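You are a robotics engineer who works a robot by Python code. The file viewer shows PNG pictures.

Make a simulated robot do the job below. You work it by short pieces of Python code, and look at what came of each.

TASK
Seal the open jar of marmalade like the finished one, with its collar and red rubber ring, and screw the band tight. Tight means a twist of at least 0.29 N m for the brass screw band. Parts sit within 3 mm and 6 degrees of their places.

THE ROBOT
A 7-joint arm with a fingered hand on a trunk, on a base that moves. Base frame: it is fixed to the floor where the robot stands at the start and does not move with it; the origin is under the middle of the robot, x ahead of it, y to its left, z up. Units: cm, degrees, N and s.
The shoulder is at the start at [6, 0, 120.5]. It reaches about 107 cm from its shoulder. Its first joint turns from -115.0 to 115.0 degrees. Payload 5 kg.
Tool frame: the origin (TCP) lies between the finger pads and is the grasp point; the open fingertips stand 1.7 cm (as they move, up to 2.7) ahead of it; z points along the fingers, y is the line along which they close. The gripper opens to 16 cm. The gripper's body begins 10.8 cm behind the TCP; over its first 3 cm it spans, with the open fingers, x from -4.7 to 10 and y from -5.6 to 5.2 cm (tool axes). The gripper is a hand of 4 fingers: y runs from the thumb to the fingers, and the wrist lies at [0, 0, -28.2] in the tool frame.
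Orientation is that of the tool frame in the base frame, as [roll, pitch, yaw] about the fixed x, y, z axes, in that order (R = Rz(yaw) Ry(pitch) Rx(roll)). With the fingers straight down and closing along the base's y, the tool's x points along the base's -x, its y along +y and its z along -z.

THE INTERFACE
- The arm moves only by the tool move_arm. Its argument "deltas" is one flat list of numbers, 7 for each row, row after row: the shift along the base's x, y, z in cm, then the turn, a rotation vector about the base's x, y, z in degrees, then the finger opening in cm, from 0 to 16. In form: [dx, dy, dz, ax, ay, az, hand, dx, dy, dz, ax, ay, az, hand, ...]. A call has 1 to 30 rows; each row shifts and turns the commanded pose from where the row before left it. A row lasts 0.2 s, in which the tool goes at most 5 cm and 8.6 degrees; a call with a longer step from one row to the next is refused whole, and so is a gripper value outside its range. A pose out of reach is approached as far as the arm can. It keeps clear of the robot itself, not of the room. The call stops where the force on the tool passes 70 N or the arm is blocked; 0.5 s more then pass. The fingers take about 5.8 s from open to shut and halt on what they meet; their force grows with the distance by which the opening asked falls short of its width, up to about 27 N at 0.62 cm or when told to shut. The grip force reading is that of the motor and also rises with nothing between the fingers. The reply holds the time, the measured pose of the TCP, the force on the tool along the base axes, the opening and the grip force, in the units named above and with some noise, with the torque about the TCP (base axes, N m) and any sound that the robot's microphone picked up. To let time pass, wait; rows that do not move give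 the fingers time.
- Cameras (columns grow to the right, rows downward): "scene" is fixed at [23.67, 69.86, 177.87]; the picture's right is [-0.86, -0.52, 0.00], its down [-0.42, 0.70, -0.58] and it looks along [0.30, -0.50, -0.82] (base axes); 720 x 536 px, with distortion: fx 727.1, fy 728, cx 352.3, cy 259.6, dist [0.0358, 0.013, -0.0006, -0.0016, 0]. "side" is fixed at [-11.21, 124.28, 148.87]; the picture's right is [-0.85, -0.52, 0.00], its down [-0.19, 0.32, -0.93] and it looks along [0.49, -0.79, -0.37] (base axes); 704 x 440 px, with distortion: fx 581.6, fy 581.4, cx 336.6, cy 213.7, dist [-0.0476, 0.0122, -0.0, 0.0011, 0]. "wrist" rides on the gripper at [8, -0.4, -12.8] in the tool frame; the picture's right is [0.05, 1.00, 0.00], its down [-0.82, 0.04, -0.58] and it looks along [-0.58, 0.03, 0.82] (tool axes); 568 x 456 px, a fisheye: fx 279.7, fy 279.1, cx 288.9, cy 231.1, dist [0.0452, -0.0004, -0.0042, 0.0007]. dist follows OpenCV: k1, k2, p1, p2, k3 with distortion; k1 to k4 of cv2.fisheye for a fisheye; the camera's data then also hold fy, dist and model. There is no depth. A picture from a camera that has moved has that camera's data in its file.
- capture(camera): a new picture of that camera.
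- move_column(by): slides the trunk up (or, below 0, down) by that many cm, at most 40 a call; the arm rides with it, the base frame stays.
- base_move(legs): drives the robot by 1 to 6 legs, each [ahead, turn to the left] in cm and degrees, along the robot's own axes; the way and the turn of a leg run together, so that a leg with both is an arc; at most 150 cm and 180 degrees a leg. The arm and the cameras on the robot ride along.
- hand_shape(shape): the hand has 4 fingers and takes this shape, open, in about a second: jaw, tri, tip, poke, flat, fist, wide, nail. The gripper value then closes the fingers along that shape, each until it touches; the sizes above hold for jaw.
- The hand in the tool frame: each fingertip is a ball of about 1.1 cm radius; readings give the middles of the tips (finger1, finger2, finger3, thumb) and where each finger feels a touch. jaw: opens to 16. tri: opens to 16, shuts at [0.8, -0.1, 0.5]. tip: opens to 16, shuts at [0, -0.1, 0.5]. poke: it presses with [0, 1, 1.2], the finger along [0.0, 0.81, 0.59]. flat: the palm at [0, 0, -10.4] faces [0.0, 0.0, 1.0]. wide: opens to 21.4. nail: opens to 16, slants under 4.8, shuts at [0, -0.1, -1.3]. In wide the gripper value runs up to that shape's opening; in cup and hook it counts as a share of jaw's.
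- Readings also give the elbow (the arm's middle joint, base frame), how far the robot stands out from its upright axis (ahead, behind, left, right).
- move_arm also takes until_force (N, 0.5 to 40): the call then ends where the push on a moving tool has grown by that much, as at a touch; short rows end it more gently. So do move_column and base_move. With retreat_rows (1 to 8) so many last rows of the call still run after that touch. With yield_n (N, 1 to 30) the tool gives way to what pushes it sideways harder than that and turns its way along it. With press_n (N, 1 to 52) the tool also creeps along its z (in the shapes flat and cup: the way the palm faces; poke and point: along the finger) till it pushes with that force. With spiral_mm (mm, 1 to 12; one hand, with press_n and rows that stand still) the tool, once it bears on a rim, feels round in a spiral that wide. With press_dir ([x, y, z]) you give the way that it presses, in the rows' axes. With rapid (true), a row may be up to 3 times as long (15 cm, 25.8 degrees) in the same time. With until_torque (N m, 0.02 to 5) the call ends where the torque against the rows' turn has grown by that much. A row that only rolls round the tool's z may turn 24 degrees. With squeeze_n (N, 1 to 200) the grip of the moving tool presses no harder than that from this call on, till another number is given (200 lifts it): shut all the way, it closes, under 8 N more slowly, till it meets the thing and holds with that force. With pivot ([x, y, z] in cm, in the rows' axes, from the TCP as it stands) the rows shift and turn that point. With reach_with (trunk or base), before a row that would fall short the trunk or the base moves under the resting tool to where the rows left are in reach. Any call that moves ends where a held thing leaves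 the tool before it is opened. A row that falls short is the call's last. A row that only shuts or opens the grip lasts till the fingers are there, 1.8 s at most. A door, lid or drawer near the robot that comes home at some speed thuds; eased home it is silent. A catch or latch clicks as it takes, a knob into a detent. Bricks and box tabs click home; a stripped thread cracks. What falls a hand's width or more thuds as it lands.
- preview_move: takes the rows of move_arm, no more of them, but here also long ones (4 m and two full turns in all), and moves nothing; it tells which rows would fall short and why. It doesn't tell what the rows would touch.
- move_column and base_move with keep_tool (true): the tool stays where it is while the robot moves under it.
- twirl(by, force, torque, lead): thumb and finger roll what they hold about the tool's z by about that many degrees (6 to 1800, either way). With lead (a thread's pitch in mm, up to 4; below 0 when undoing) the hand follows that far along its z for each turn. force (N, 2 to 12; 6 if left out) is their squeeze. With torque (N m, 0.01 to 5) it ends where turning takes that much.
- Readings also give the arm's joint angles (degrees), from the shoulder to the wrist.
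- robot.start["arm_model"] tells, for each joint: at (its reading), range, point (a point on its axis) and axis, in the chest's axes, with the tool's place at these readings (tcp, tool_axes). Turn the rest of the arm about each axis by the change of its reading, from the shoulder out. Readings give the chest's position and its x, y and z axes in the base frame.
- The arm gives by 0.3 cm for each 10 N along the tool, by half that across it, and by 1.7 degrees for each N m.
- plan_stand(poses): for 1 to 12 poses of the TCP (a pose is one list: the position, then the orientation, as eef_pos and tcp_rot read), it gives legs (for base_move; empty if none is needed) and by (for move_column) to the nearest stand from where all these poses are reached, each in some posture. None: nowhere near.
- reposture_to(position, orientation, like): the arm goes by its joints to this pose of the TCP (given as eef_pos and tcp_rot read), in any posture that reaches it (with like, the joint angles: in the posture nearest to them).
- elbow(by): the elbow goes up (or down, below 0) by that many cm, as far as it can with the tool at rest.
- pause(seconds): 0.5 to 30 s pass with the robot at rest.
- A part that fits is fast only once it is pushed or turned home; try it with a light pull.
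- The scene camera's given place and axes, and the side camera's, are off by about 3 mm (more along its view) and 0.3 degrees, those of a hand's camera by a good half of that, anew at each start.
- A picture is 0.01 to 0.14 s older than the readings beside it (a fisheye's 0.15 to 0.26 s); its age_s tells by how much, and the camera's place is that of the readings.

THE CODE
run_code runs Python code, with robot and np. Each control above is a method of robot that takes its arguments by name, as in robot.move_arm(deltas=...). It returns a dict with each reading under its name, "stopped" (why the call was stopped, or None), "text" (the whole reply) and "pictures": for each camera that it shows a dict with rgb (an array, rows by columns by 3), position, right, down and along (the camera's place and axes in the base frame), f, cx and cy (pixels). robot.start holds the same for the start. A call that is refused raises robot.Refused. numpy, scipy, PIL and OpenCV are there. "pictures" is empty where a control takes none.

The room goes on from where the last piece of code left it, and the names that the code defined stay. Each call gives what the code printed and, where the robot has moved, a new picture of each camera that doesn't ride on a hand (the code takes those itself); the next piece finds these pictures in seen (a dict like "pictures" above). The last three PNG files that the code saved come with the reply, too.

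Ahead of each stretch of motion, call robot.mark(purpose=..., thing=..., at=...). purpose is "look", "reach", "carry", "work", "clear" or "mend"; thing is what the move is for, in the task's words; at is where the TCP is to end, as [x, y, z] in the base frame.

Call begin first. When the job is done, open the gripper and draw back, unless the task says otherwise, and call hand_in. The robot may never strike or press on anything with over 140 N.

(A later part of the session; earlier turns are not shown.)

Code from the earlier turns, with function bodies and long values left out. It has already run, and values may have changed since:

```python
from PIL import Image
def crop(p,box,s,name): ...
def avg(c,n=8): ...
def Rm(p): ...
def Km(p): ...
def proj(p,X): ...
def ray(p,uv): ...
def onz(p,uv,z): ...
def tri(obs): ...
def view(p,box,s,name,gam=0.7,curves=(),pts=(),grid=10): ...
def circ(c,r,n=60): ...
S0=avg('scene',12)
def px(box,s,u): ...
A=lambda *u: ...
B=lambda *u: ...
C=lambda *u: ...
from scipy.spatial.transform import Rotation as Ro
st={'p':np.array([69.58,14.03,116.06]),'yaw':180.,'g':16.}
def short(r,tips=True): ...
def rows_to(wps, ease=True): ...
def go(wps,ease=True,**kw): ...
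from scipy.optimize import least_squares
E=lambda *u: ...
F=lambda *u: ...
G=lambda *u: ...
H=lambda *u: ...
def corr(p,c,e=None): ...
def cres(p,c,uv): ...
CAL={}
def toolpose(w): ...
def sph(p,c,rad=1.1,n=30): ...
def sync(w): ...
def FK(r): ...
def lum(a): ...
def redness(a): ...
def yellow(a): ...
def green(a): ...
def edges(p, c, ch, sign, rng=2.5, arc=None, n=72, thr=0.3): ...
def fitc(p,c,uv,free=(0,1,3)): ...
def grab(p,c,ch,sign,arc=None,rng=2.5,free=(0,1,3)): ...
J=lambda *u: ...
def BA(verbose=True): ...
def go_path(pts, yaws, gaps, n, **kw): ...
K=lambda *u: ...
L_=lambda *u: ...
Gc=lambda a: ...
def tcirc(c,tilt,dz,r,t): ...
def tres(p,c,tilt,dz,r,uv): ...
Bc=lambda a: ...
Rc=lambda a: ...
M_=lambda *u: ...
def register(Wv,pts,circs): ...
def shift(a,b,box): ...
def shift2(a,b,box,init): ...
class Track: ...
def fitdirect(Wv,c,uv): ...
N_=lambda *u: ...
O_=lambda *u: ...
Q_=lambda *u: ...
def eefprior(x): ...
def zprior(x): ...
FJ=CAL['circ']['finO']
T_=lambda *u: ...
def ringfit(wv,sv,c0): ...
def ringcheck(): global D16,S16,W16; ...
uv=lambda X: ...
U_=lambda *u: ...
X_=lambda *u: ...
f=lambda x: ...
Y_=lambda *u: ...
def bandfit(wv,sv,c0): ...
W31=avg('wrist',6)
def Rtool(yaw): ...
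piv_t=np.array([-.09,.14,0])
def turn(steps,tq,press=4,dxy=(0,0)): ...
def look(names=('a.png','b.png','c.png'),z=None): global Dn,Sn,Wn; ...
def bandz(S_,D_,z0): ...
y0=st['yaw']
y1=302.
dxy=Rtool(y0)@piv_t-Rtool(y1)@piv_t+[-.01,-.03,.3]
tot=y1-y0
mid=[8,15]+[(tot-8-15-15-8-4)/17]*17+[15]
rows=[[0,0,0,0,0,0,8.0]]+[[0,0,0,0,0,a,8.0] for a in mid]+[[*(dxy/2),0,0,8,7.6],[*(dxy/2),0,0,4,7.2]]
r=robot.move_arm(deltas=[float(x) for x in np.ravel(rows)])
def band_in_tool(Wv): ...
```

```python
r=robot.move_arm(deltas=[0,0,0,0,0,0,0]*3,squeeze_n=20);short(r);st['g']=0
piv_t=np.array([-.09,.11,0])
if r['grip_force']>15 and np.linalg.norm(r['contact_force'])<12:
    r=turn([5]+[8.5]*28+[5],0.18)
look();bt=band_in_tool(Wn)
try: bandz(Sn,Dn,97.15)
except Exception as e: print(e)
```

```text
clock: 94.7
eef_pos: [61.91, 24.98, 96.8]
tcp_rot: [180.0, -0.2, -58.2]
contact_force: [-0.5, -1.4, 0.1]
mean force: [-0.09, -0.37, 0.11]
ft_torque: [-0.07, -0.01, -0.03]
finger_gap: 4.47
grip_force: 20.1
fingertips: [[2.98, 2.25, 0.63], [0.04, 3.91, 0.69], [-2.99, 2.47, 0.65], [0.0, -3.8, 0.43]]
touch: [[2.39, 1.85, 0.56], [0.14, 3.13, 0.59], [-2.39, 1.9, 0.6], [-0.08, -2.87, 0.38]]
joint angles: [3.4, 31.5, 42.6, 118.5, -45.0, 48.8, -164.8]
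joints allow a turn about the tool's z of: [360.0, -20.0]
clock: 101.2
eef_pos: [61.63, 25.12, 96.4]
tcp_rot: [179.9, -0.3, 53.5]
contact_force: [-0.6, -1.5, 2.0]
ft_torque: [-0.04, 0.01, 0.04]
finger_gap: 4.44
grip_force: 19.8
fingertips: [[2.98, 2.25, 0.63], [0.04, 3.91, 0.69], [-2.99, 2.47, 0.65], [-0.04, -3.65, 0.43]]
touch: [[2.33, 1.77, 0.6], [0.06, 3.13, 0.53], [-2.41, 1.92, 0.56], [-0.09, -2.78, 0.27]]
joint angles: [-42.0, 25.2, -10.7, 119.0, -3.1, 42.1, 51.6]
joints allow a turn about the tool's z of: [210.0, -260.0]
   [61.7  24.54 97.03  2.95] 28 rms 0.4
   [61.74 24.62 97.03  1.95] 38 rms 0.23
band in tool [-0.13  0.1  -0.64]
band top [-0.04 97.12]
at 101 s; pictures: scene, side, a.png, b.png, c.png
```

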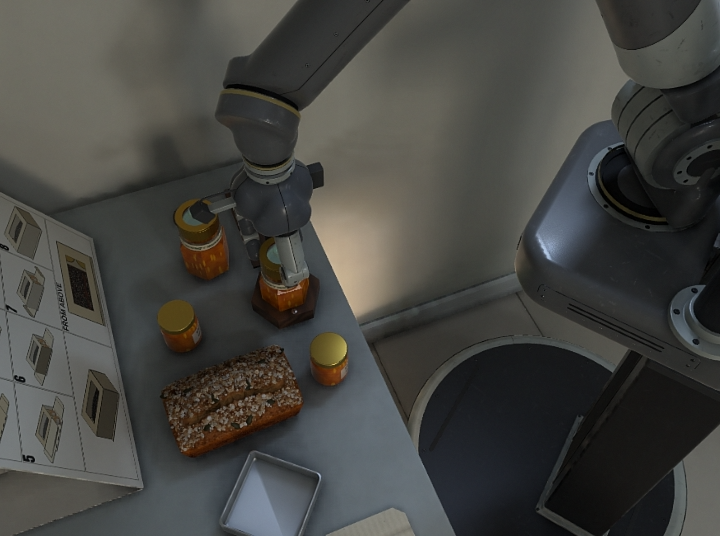

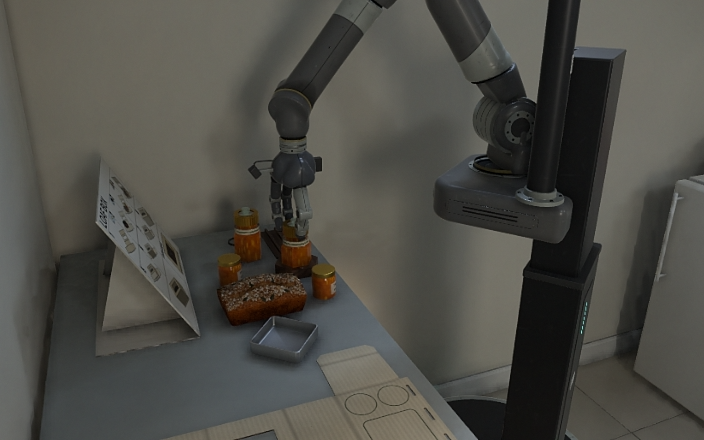

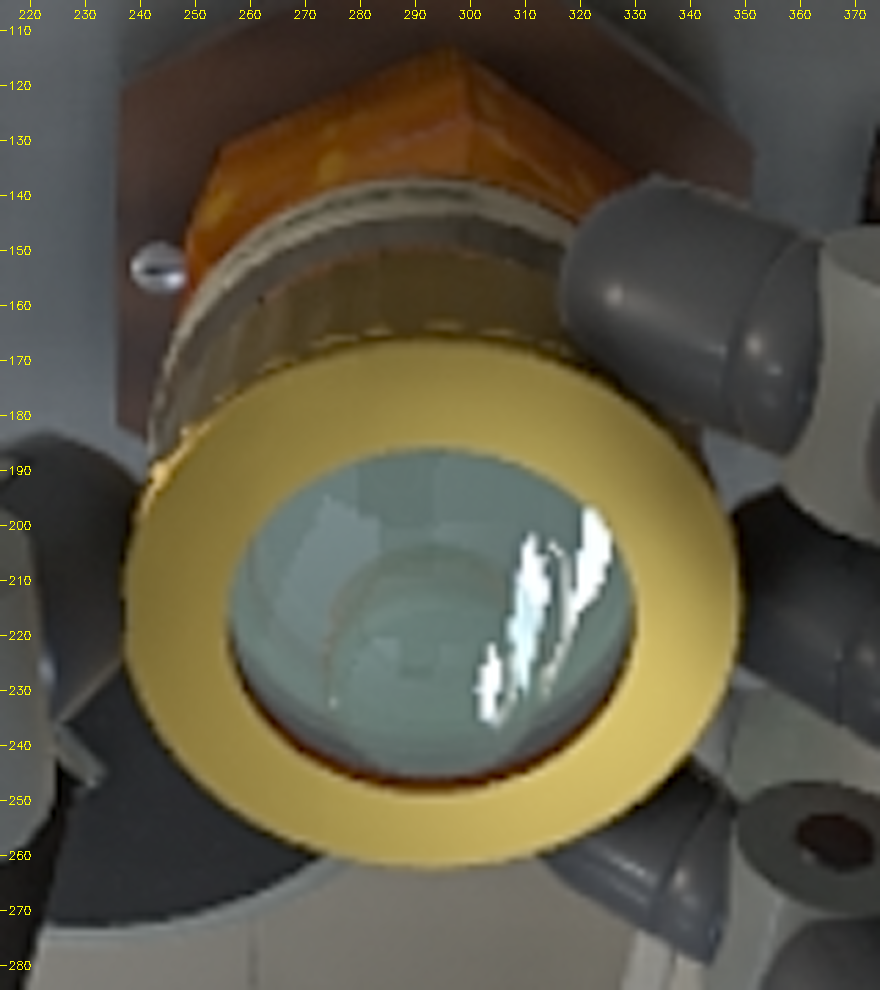

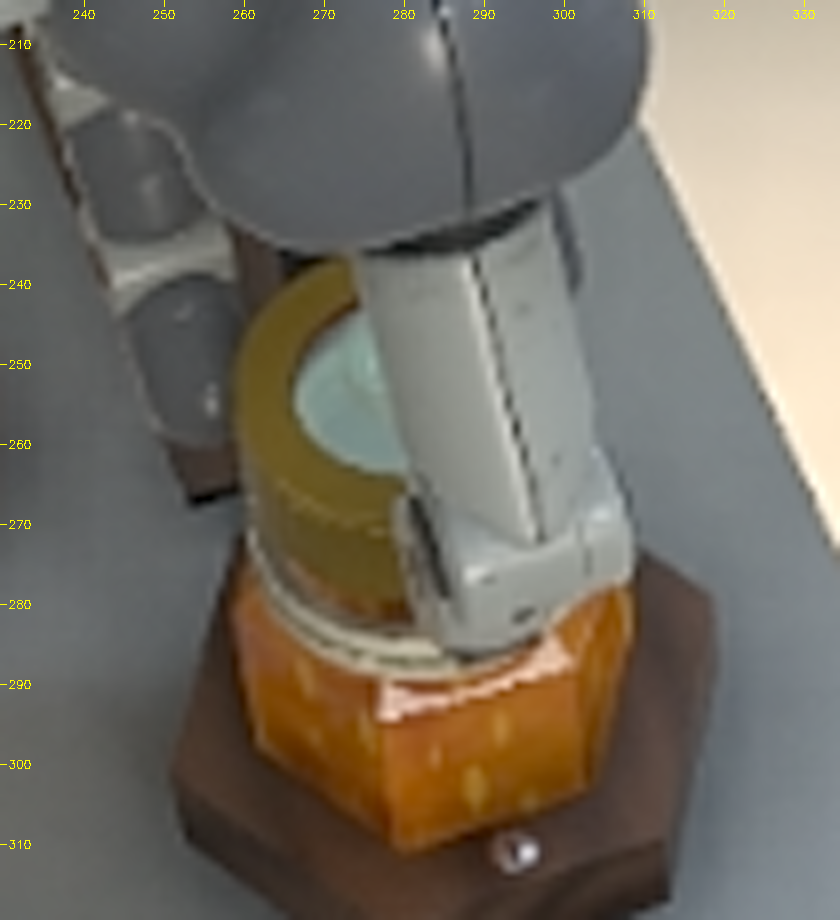

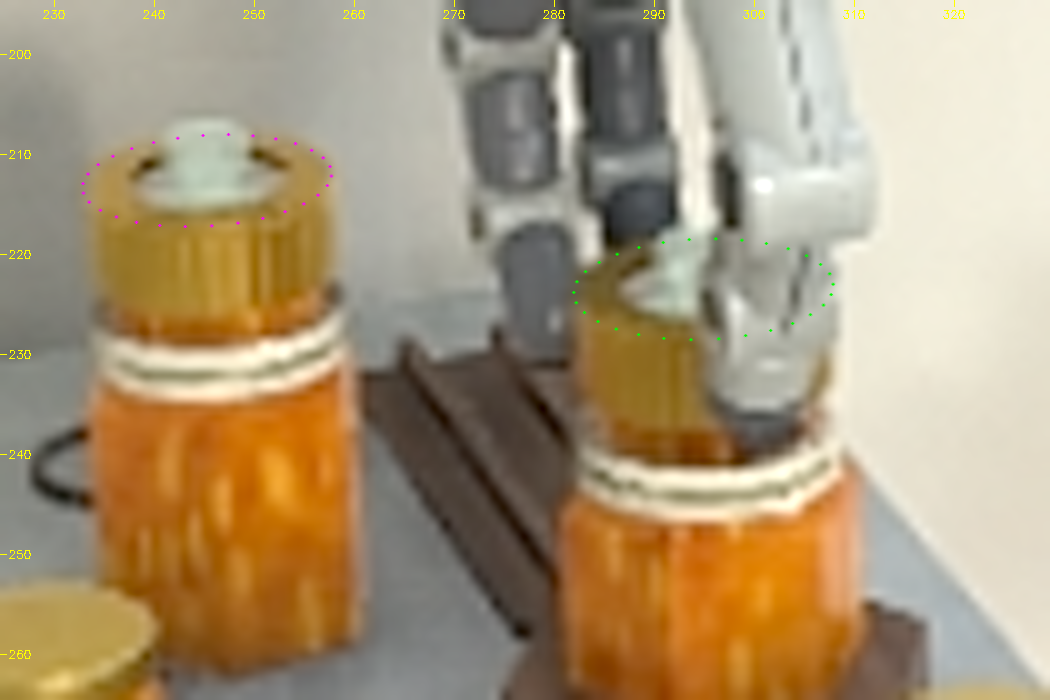

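```python
r=turn([5]*30,0.15,dxy=(0,-.02));print(st['yaw'])
look()
try: bandz(Sn,Dn,97.0)
except Exception as e: print(e)
```

```text
clock: 105.9
eef_pos: [61.97, 24.98, 96.29]
tcp_rot: [179.7, -0.5, -44.9]
contact_force: [0.2, 0.5, -0.3]
ft_torque: [-0.02, 0.0, 0.01]
finger_gap: 4.44
grip_force: 20.0
fingertips: [[3.0, 2.01, 0.57], [0.04, 3.91, 0.69], [-3.02, 2.46, 0.68], [-0.04, -3.65, 0.43]]
touch: [[2.35, 1.75, 0.62], [0.11, 3.07, 0.56], [-2.39, 1.97, 0.58], [-0.13, -2.79, 0.34]]
joint angles: [-62.9, 29.9, -35.5, 118.4, 14.2, 46.2, 133.2]
joints allow a turn about the tool's z of: [110.0, -360.0]
stopped in row 22: the torque grew by the amount asked; the commanded pose is now the measured one
-44.900000000000006
band top [-0.04 97.01]
at 106 s; pictures: scene, side, a.png, b.png, c.png
```

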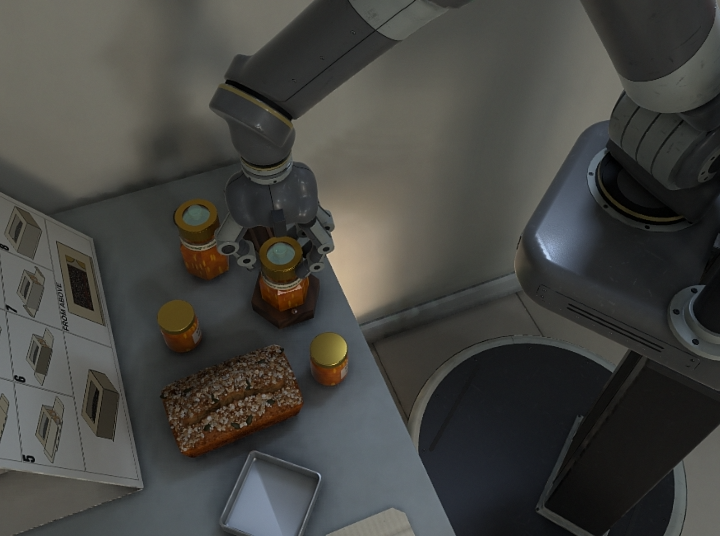

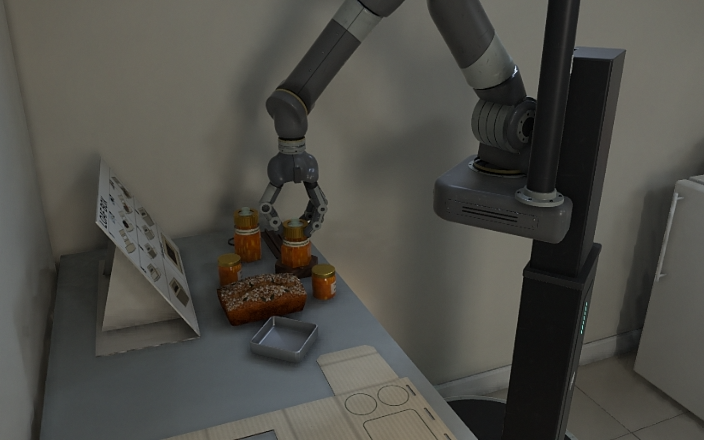

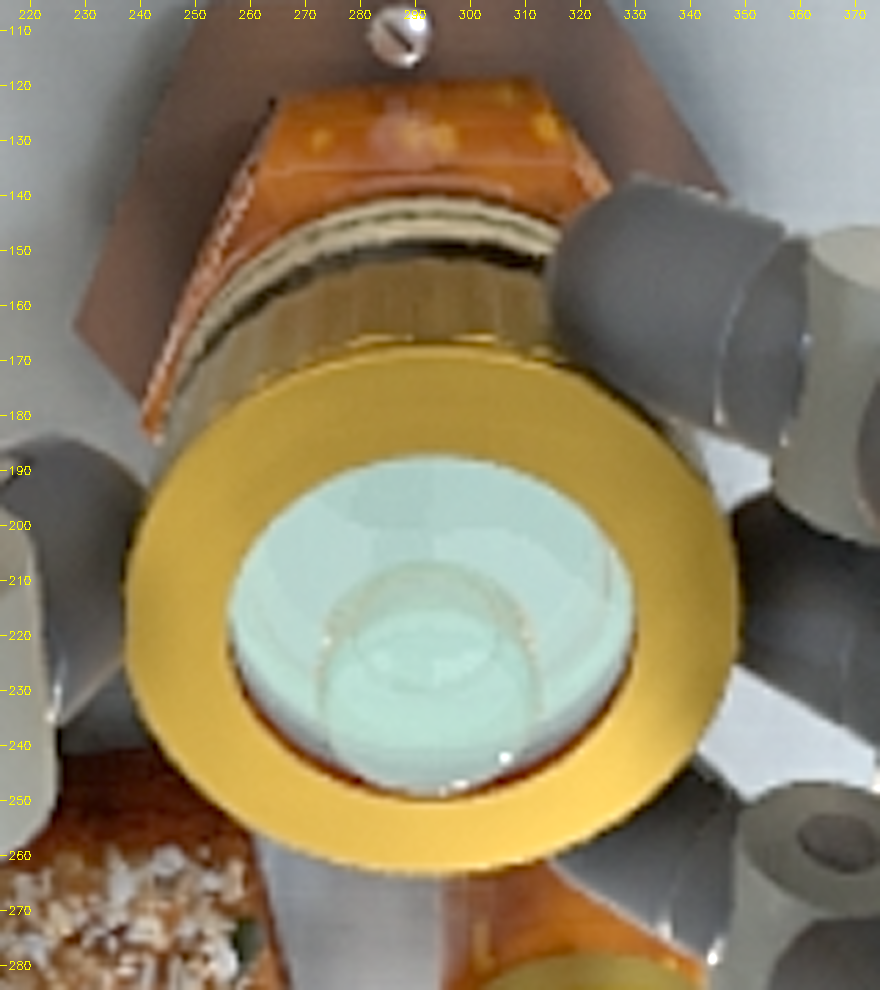

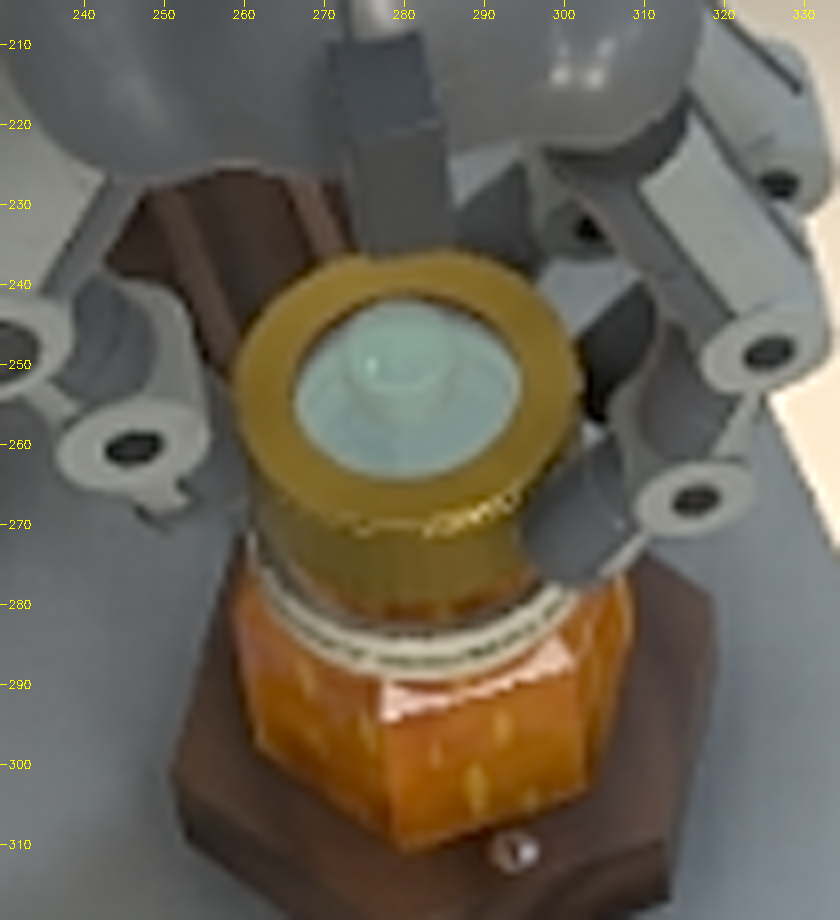

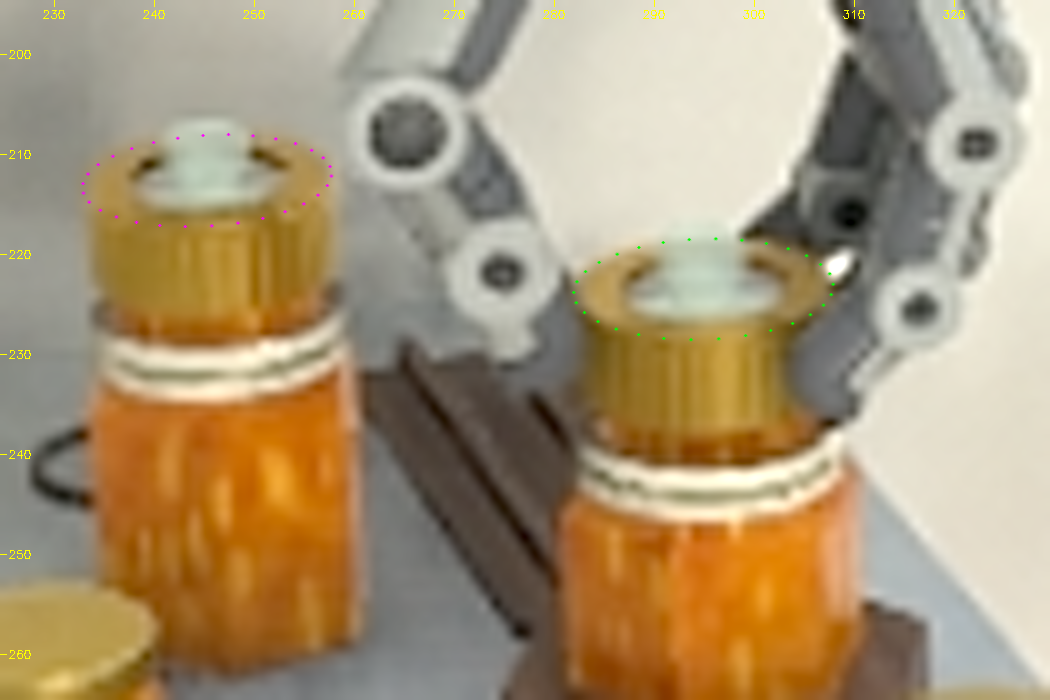

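```python
piv_t=np.array([-.14,.10,0])
Wsnug=Wn
r=turn([1.5]*6,0.40,press=3);print(st['yaw'])
```

```text
clock: 107.2
eef_pos: [61.98, 24.96, 96.28]
tcp_rot: [179.5, -0.4, -47.8]
contact_force: [0.5, -1.4, 1.3]
ft_torque: [0.0, 0.01, 0.22]
finger_gap: 4.43
grip_force: 19.9
fingertips: [[3.0, 2.01, 0.57], [0.04, 3.91, 0.69], [-3.02, 2.46, 0.68], [-0.04, -3.65, 0.43]]
touch: [[2.3, 1.64, 0.56], [0.02, 3.1, 0.65], [-2.4, 2.0, 0.56], [-0.07, -2.81, 0.36]]
joint angles: [-63.5, 30.2, -36.3, 118.2, 14.6, 46.7, 135.5]
joints allow a turn about the tool's z of: [110.0, -360.0]
stopped in row 4: the torque grew by the amount asked; the commanded pose is now the measured one
-47.8
at 107 s; pictures: scene, side
```

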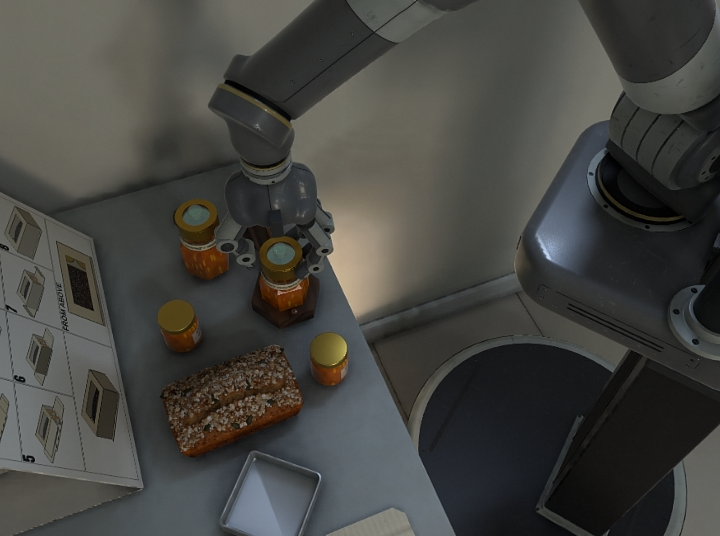

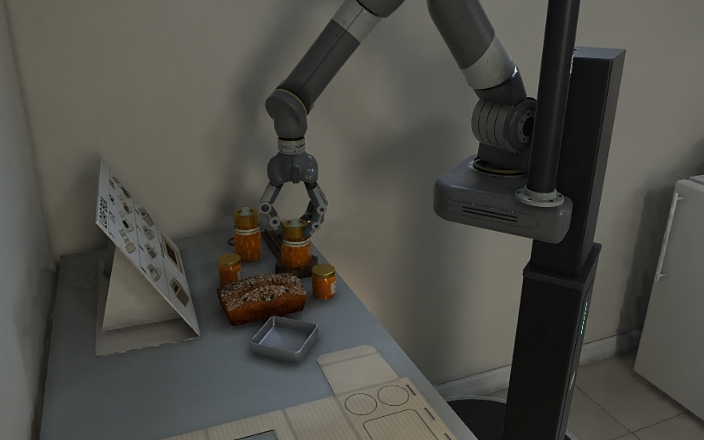

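```python
r=turn([.5,.5,.4,0,0],0.35,press=3);print(st['yaw'])
look()
try: bandz(Sn,Dn,97.0)
except Exception as e: print(e)
```

```text
clock: 108.7
eef_pos: [61.99, 24.95, 96.26]
tcp_rot: [179.5, -0.3, -48.6]
contact_force: [-0.1, -1.7, 3.2]
mean force: [0.55, -1.44, 3.33]
ft_torque: [0.04, 0.0, 0.41]
finger_gap: 4.43
grip_force: 20.3
fingertips: [[3.0, 2.01, 0.57], [0.04, 3.91, 0.69], [-2.93, 2.57, 0.57], [-0.04, -3.65, 0.43]]
touch: [[2.36, 1.62, 0.58], [-0.02, 3.12, 0.59], [-2.4, 1.99, 0.55], [0.0, -2.83, 0.38]]
joint angles: [-63.5, 30.4, -36.4, 118.1, 14.8, 46.9, 136.0]
joints allow a turn about the tool's z of: [110.0, -360.0]
-49.199999999999996
band top [-0.04 97.  ]
at 109 s; pictures: scene, side, a.png, b.png, c.png
```

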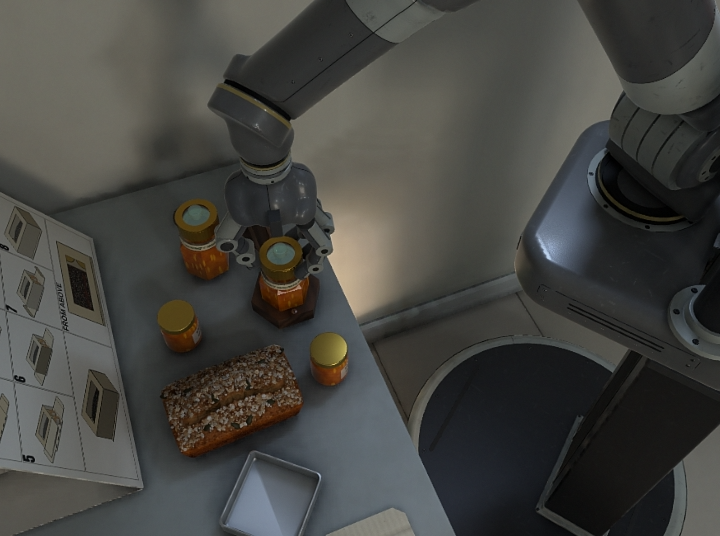

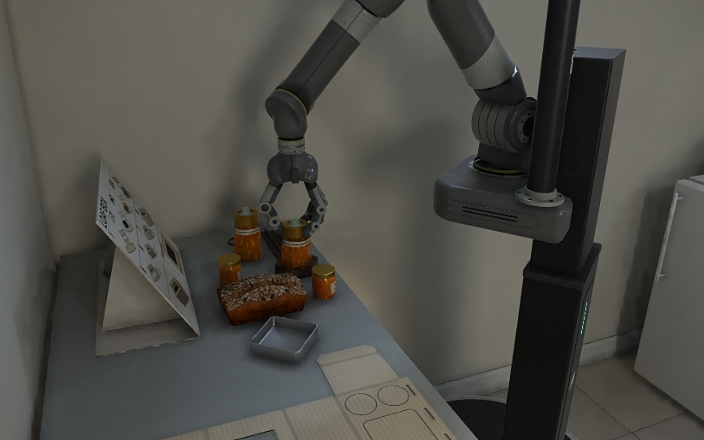

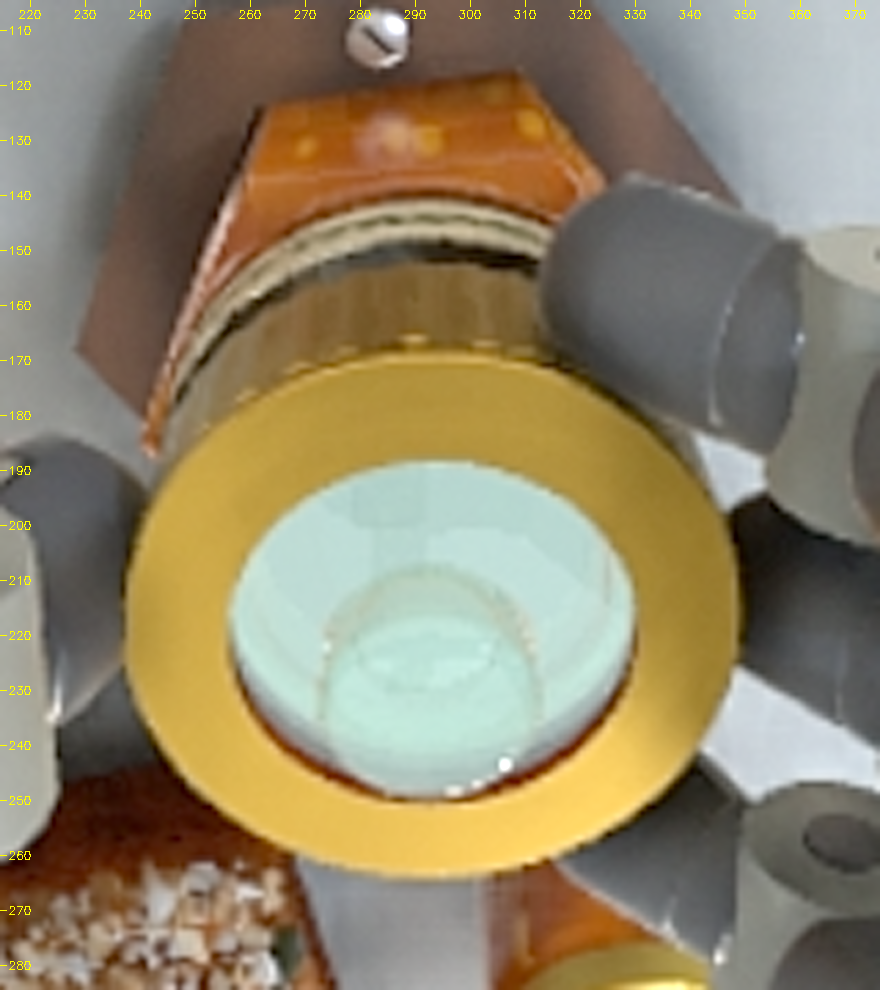

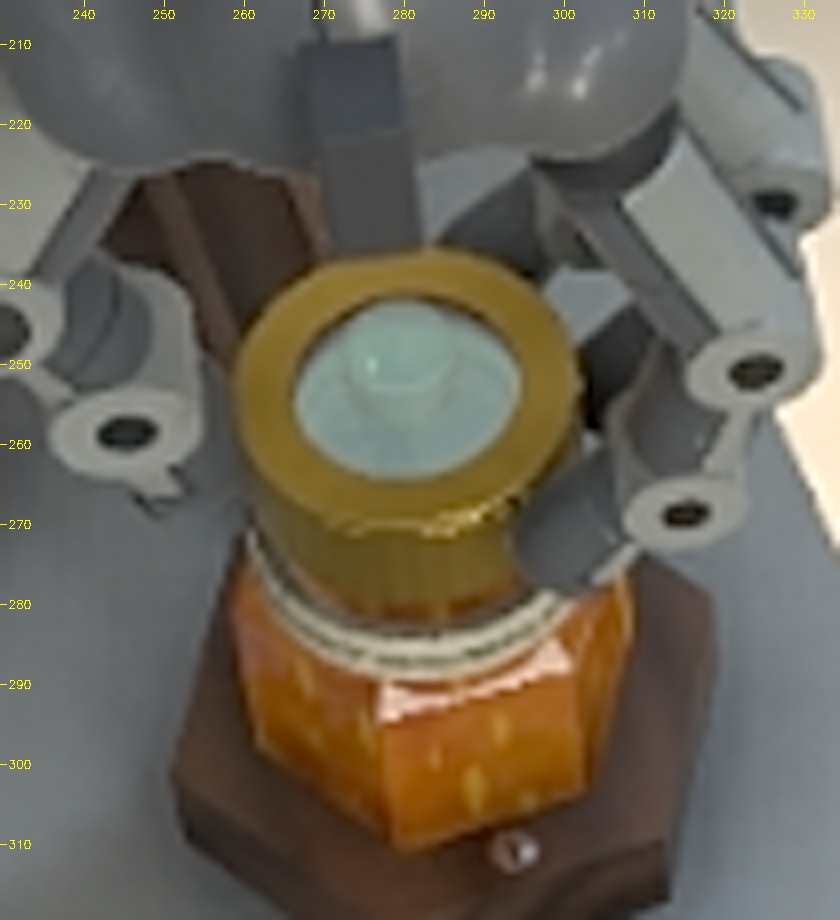

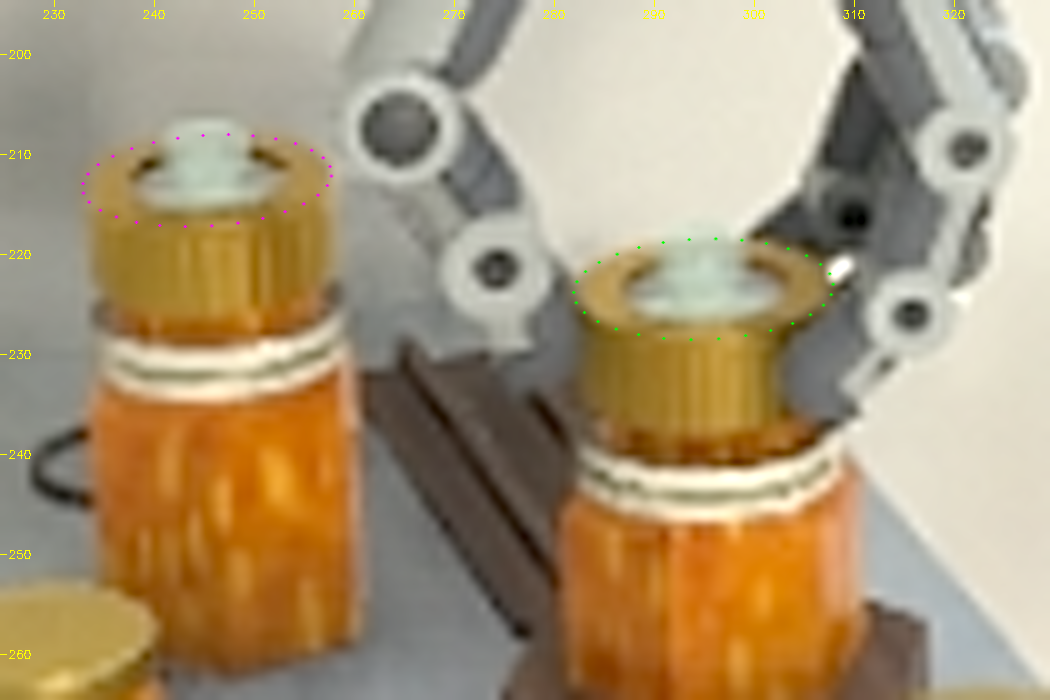

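```python
robot.mark(purpose='clear',thing='brass screw band',at=[61.9,24.9,113])
st['p']=np.array([61.95,24.93,96.28]);p_=st['p'].copy();y=st['yaw']
r=go([(p_,y,8.2,1),(p_+[0,0,16.7],y,12,9)])
Wf=avg('wrist',8);Sf=avg('scene',10);Df=avg('side',10)
bandz(Sf,Df,97.0)
s=corr(Sf,CAL['S'])
for c in ([61.72,24.93],FJ[:2]):
    print('collar/band',np.round(c,2));grab(s,[*c,92.62,3.08],lambda a:a[...,2],-1,arc=(0,70),free=(0,1));grab(s,[*c,96.97,2.95],Rc,-1,arc=(180,90),free=(0,1))
view(Sf,(165,185,330,335),7,'a.png');view(Df,(222,195,330,280),10,'b.png')
a=Sf['f32']/Sf['f32'][330:520,130:330].mean();b=S0['f32']/S0['f32'][330:520,130:330].mean()
Image.fromarray(np.clip(np.abs(a-b)*200,0,255).astype(np.uint8)).save('c.png')
```

```text
clock: 112.2
eef_pos: [61.92, 24.9, 112.82]
tcp_rot: [179.6, -0.3, -49.7]
contact_force: [-0.1, -0.2, -0.3]
ft_torque: [0.01, -0.02, 0.02]
finger_gap: 11.91
grip_force: 0.0
fingertips: [[2.93, 7.04, 0.63], [0.0, 6.96, 0.67], [-3.03, 7.05, 0.69], [-0.04, -7.22, 0.46]]
joint angles: [-72.8, 14.3, -45.5, 110.3, -8.4, 71.1, 142.5]
joints allow a turn about the tool's z of: [130.0, -320.0]
numpy/_core/fromnumeric.py:3860: RuntimeWarning: Mean of empty slice.
  return _methods._mean(a, axis=axis, dtype=dtype,
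numpy/_core/_methods.py:144: RuntimeWarning: invalid value encountered in scalar divide
  ret = ret.dtype.type(ret / rcount)
band top [-0.03 97.04]
collar/band [61.72 24.93]
   [61.62 25.01 92.62  3.08] 27 rms 0.16
   [61.76 24.89 96.97  2.95] 33 rms 0.1
collar/band [75.82 25.68]
   [75.72 25.74 92.62  3.08] 27 rms 0.12
   [75.81 25.66 96.97  2.95] 34 rms 0.14
at 112 s; pictures: scene, side, a.png, b.png, c.png
```

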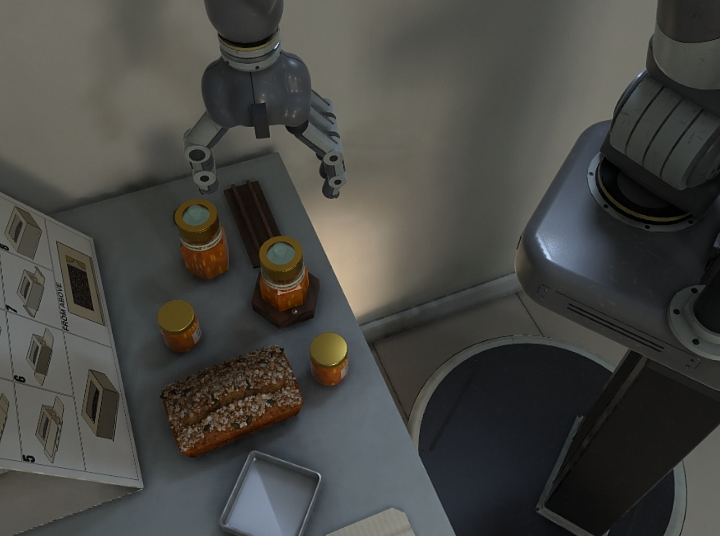

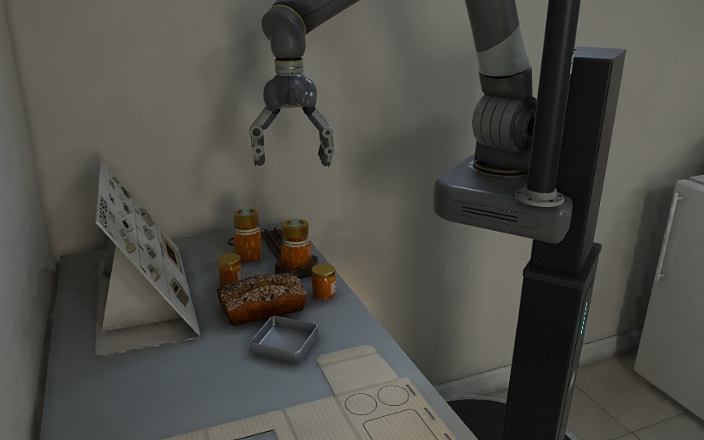

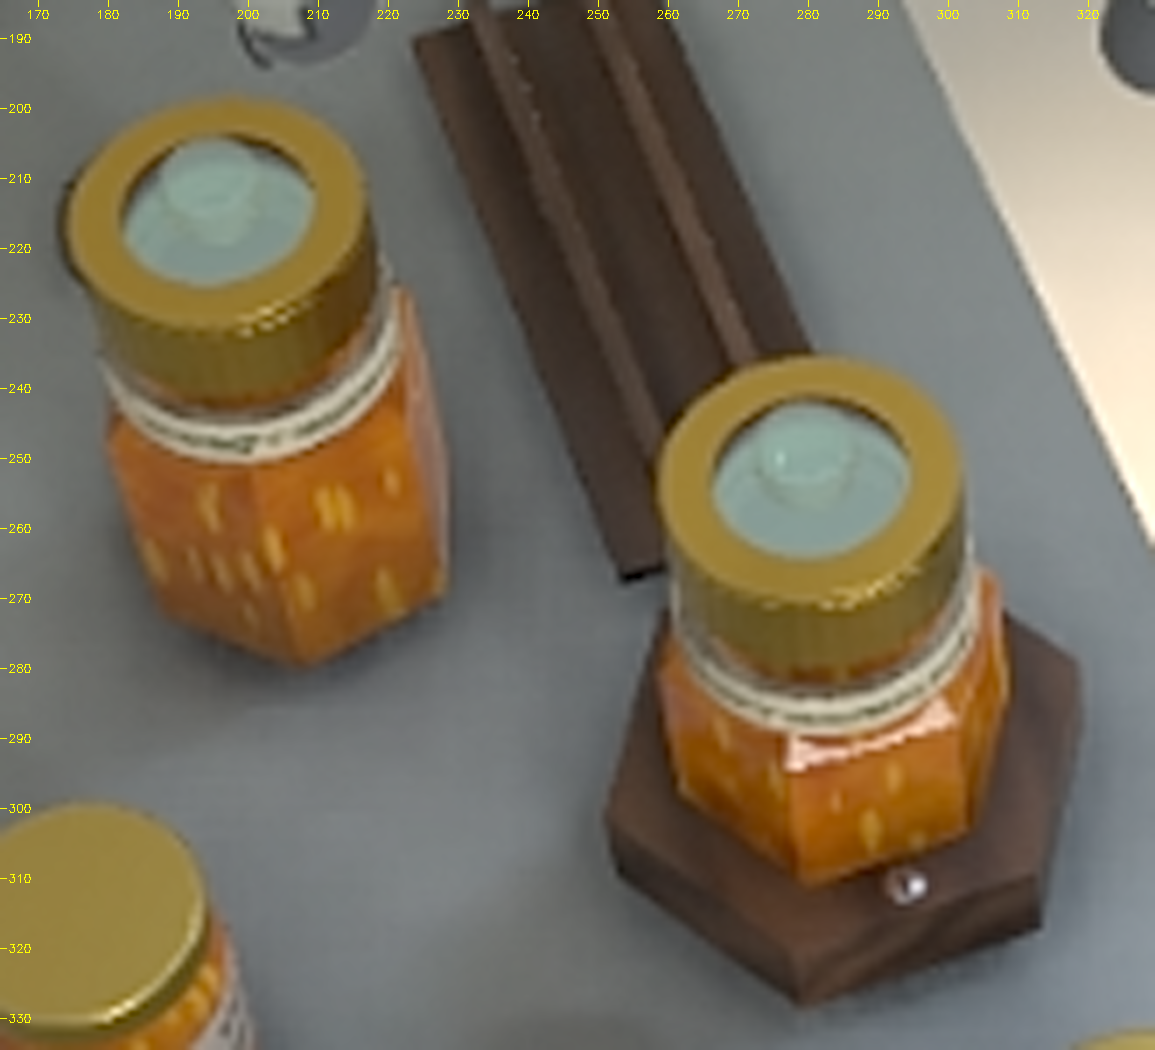

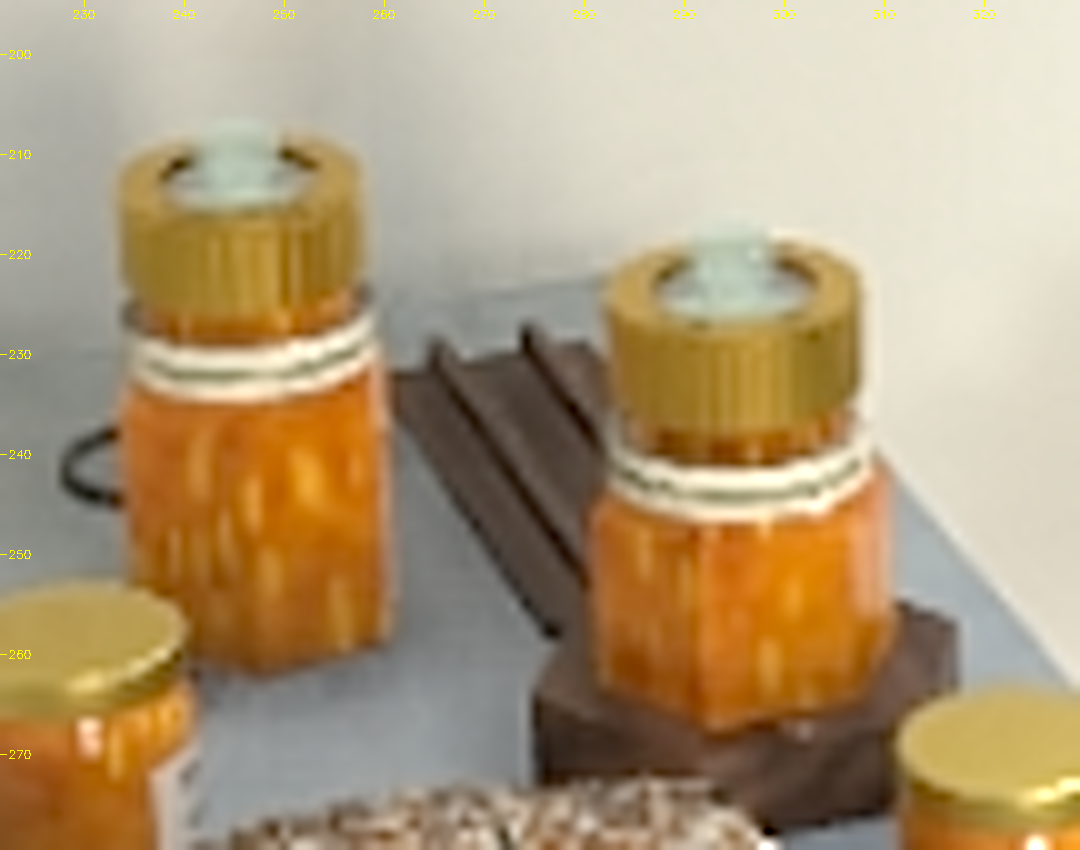

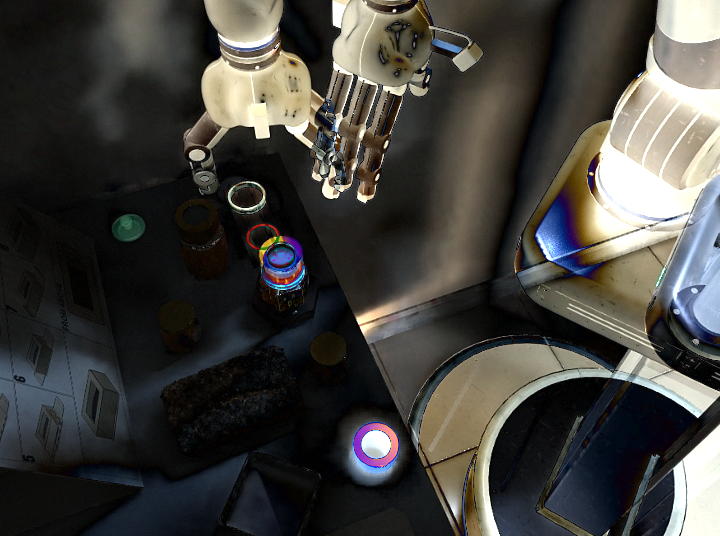

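Request:
hand_in()

```text
Handed in.
```

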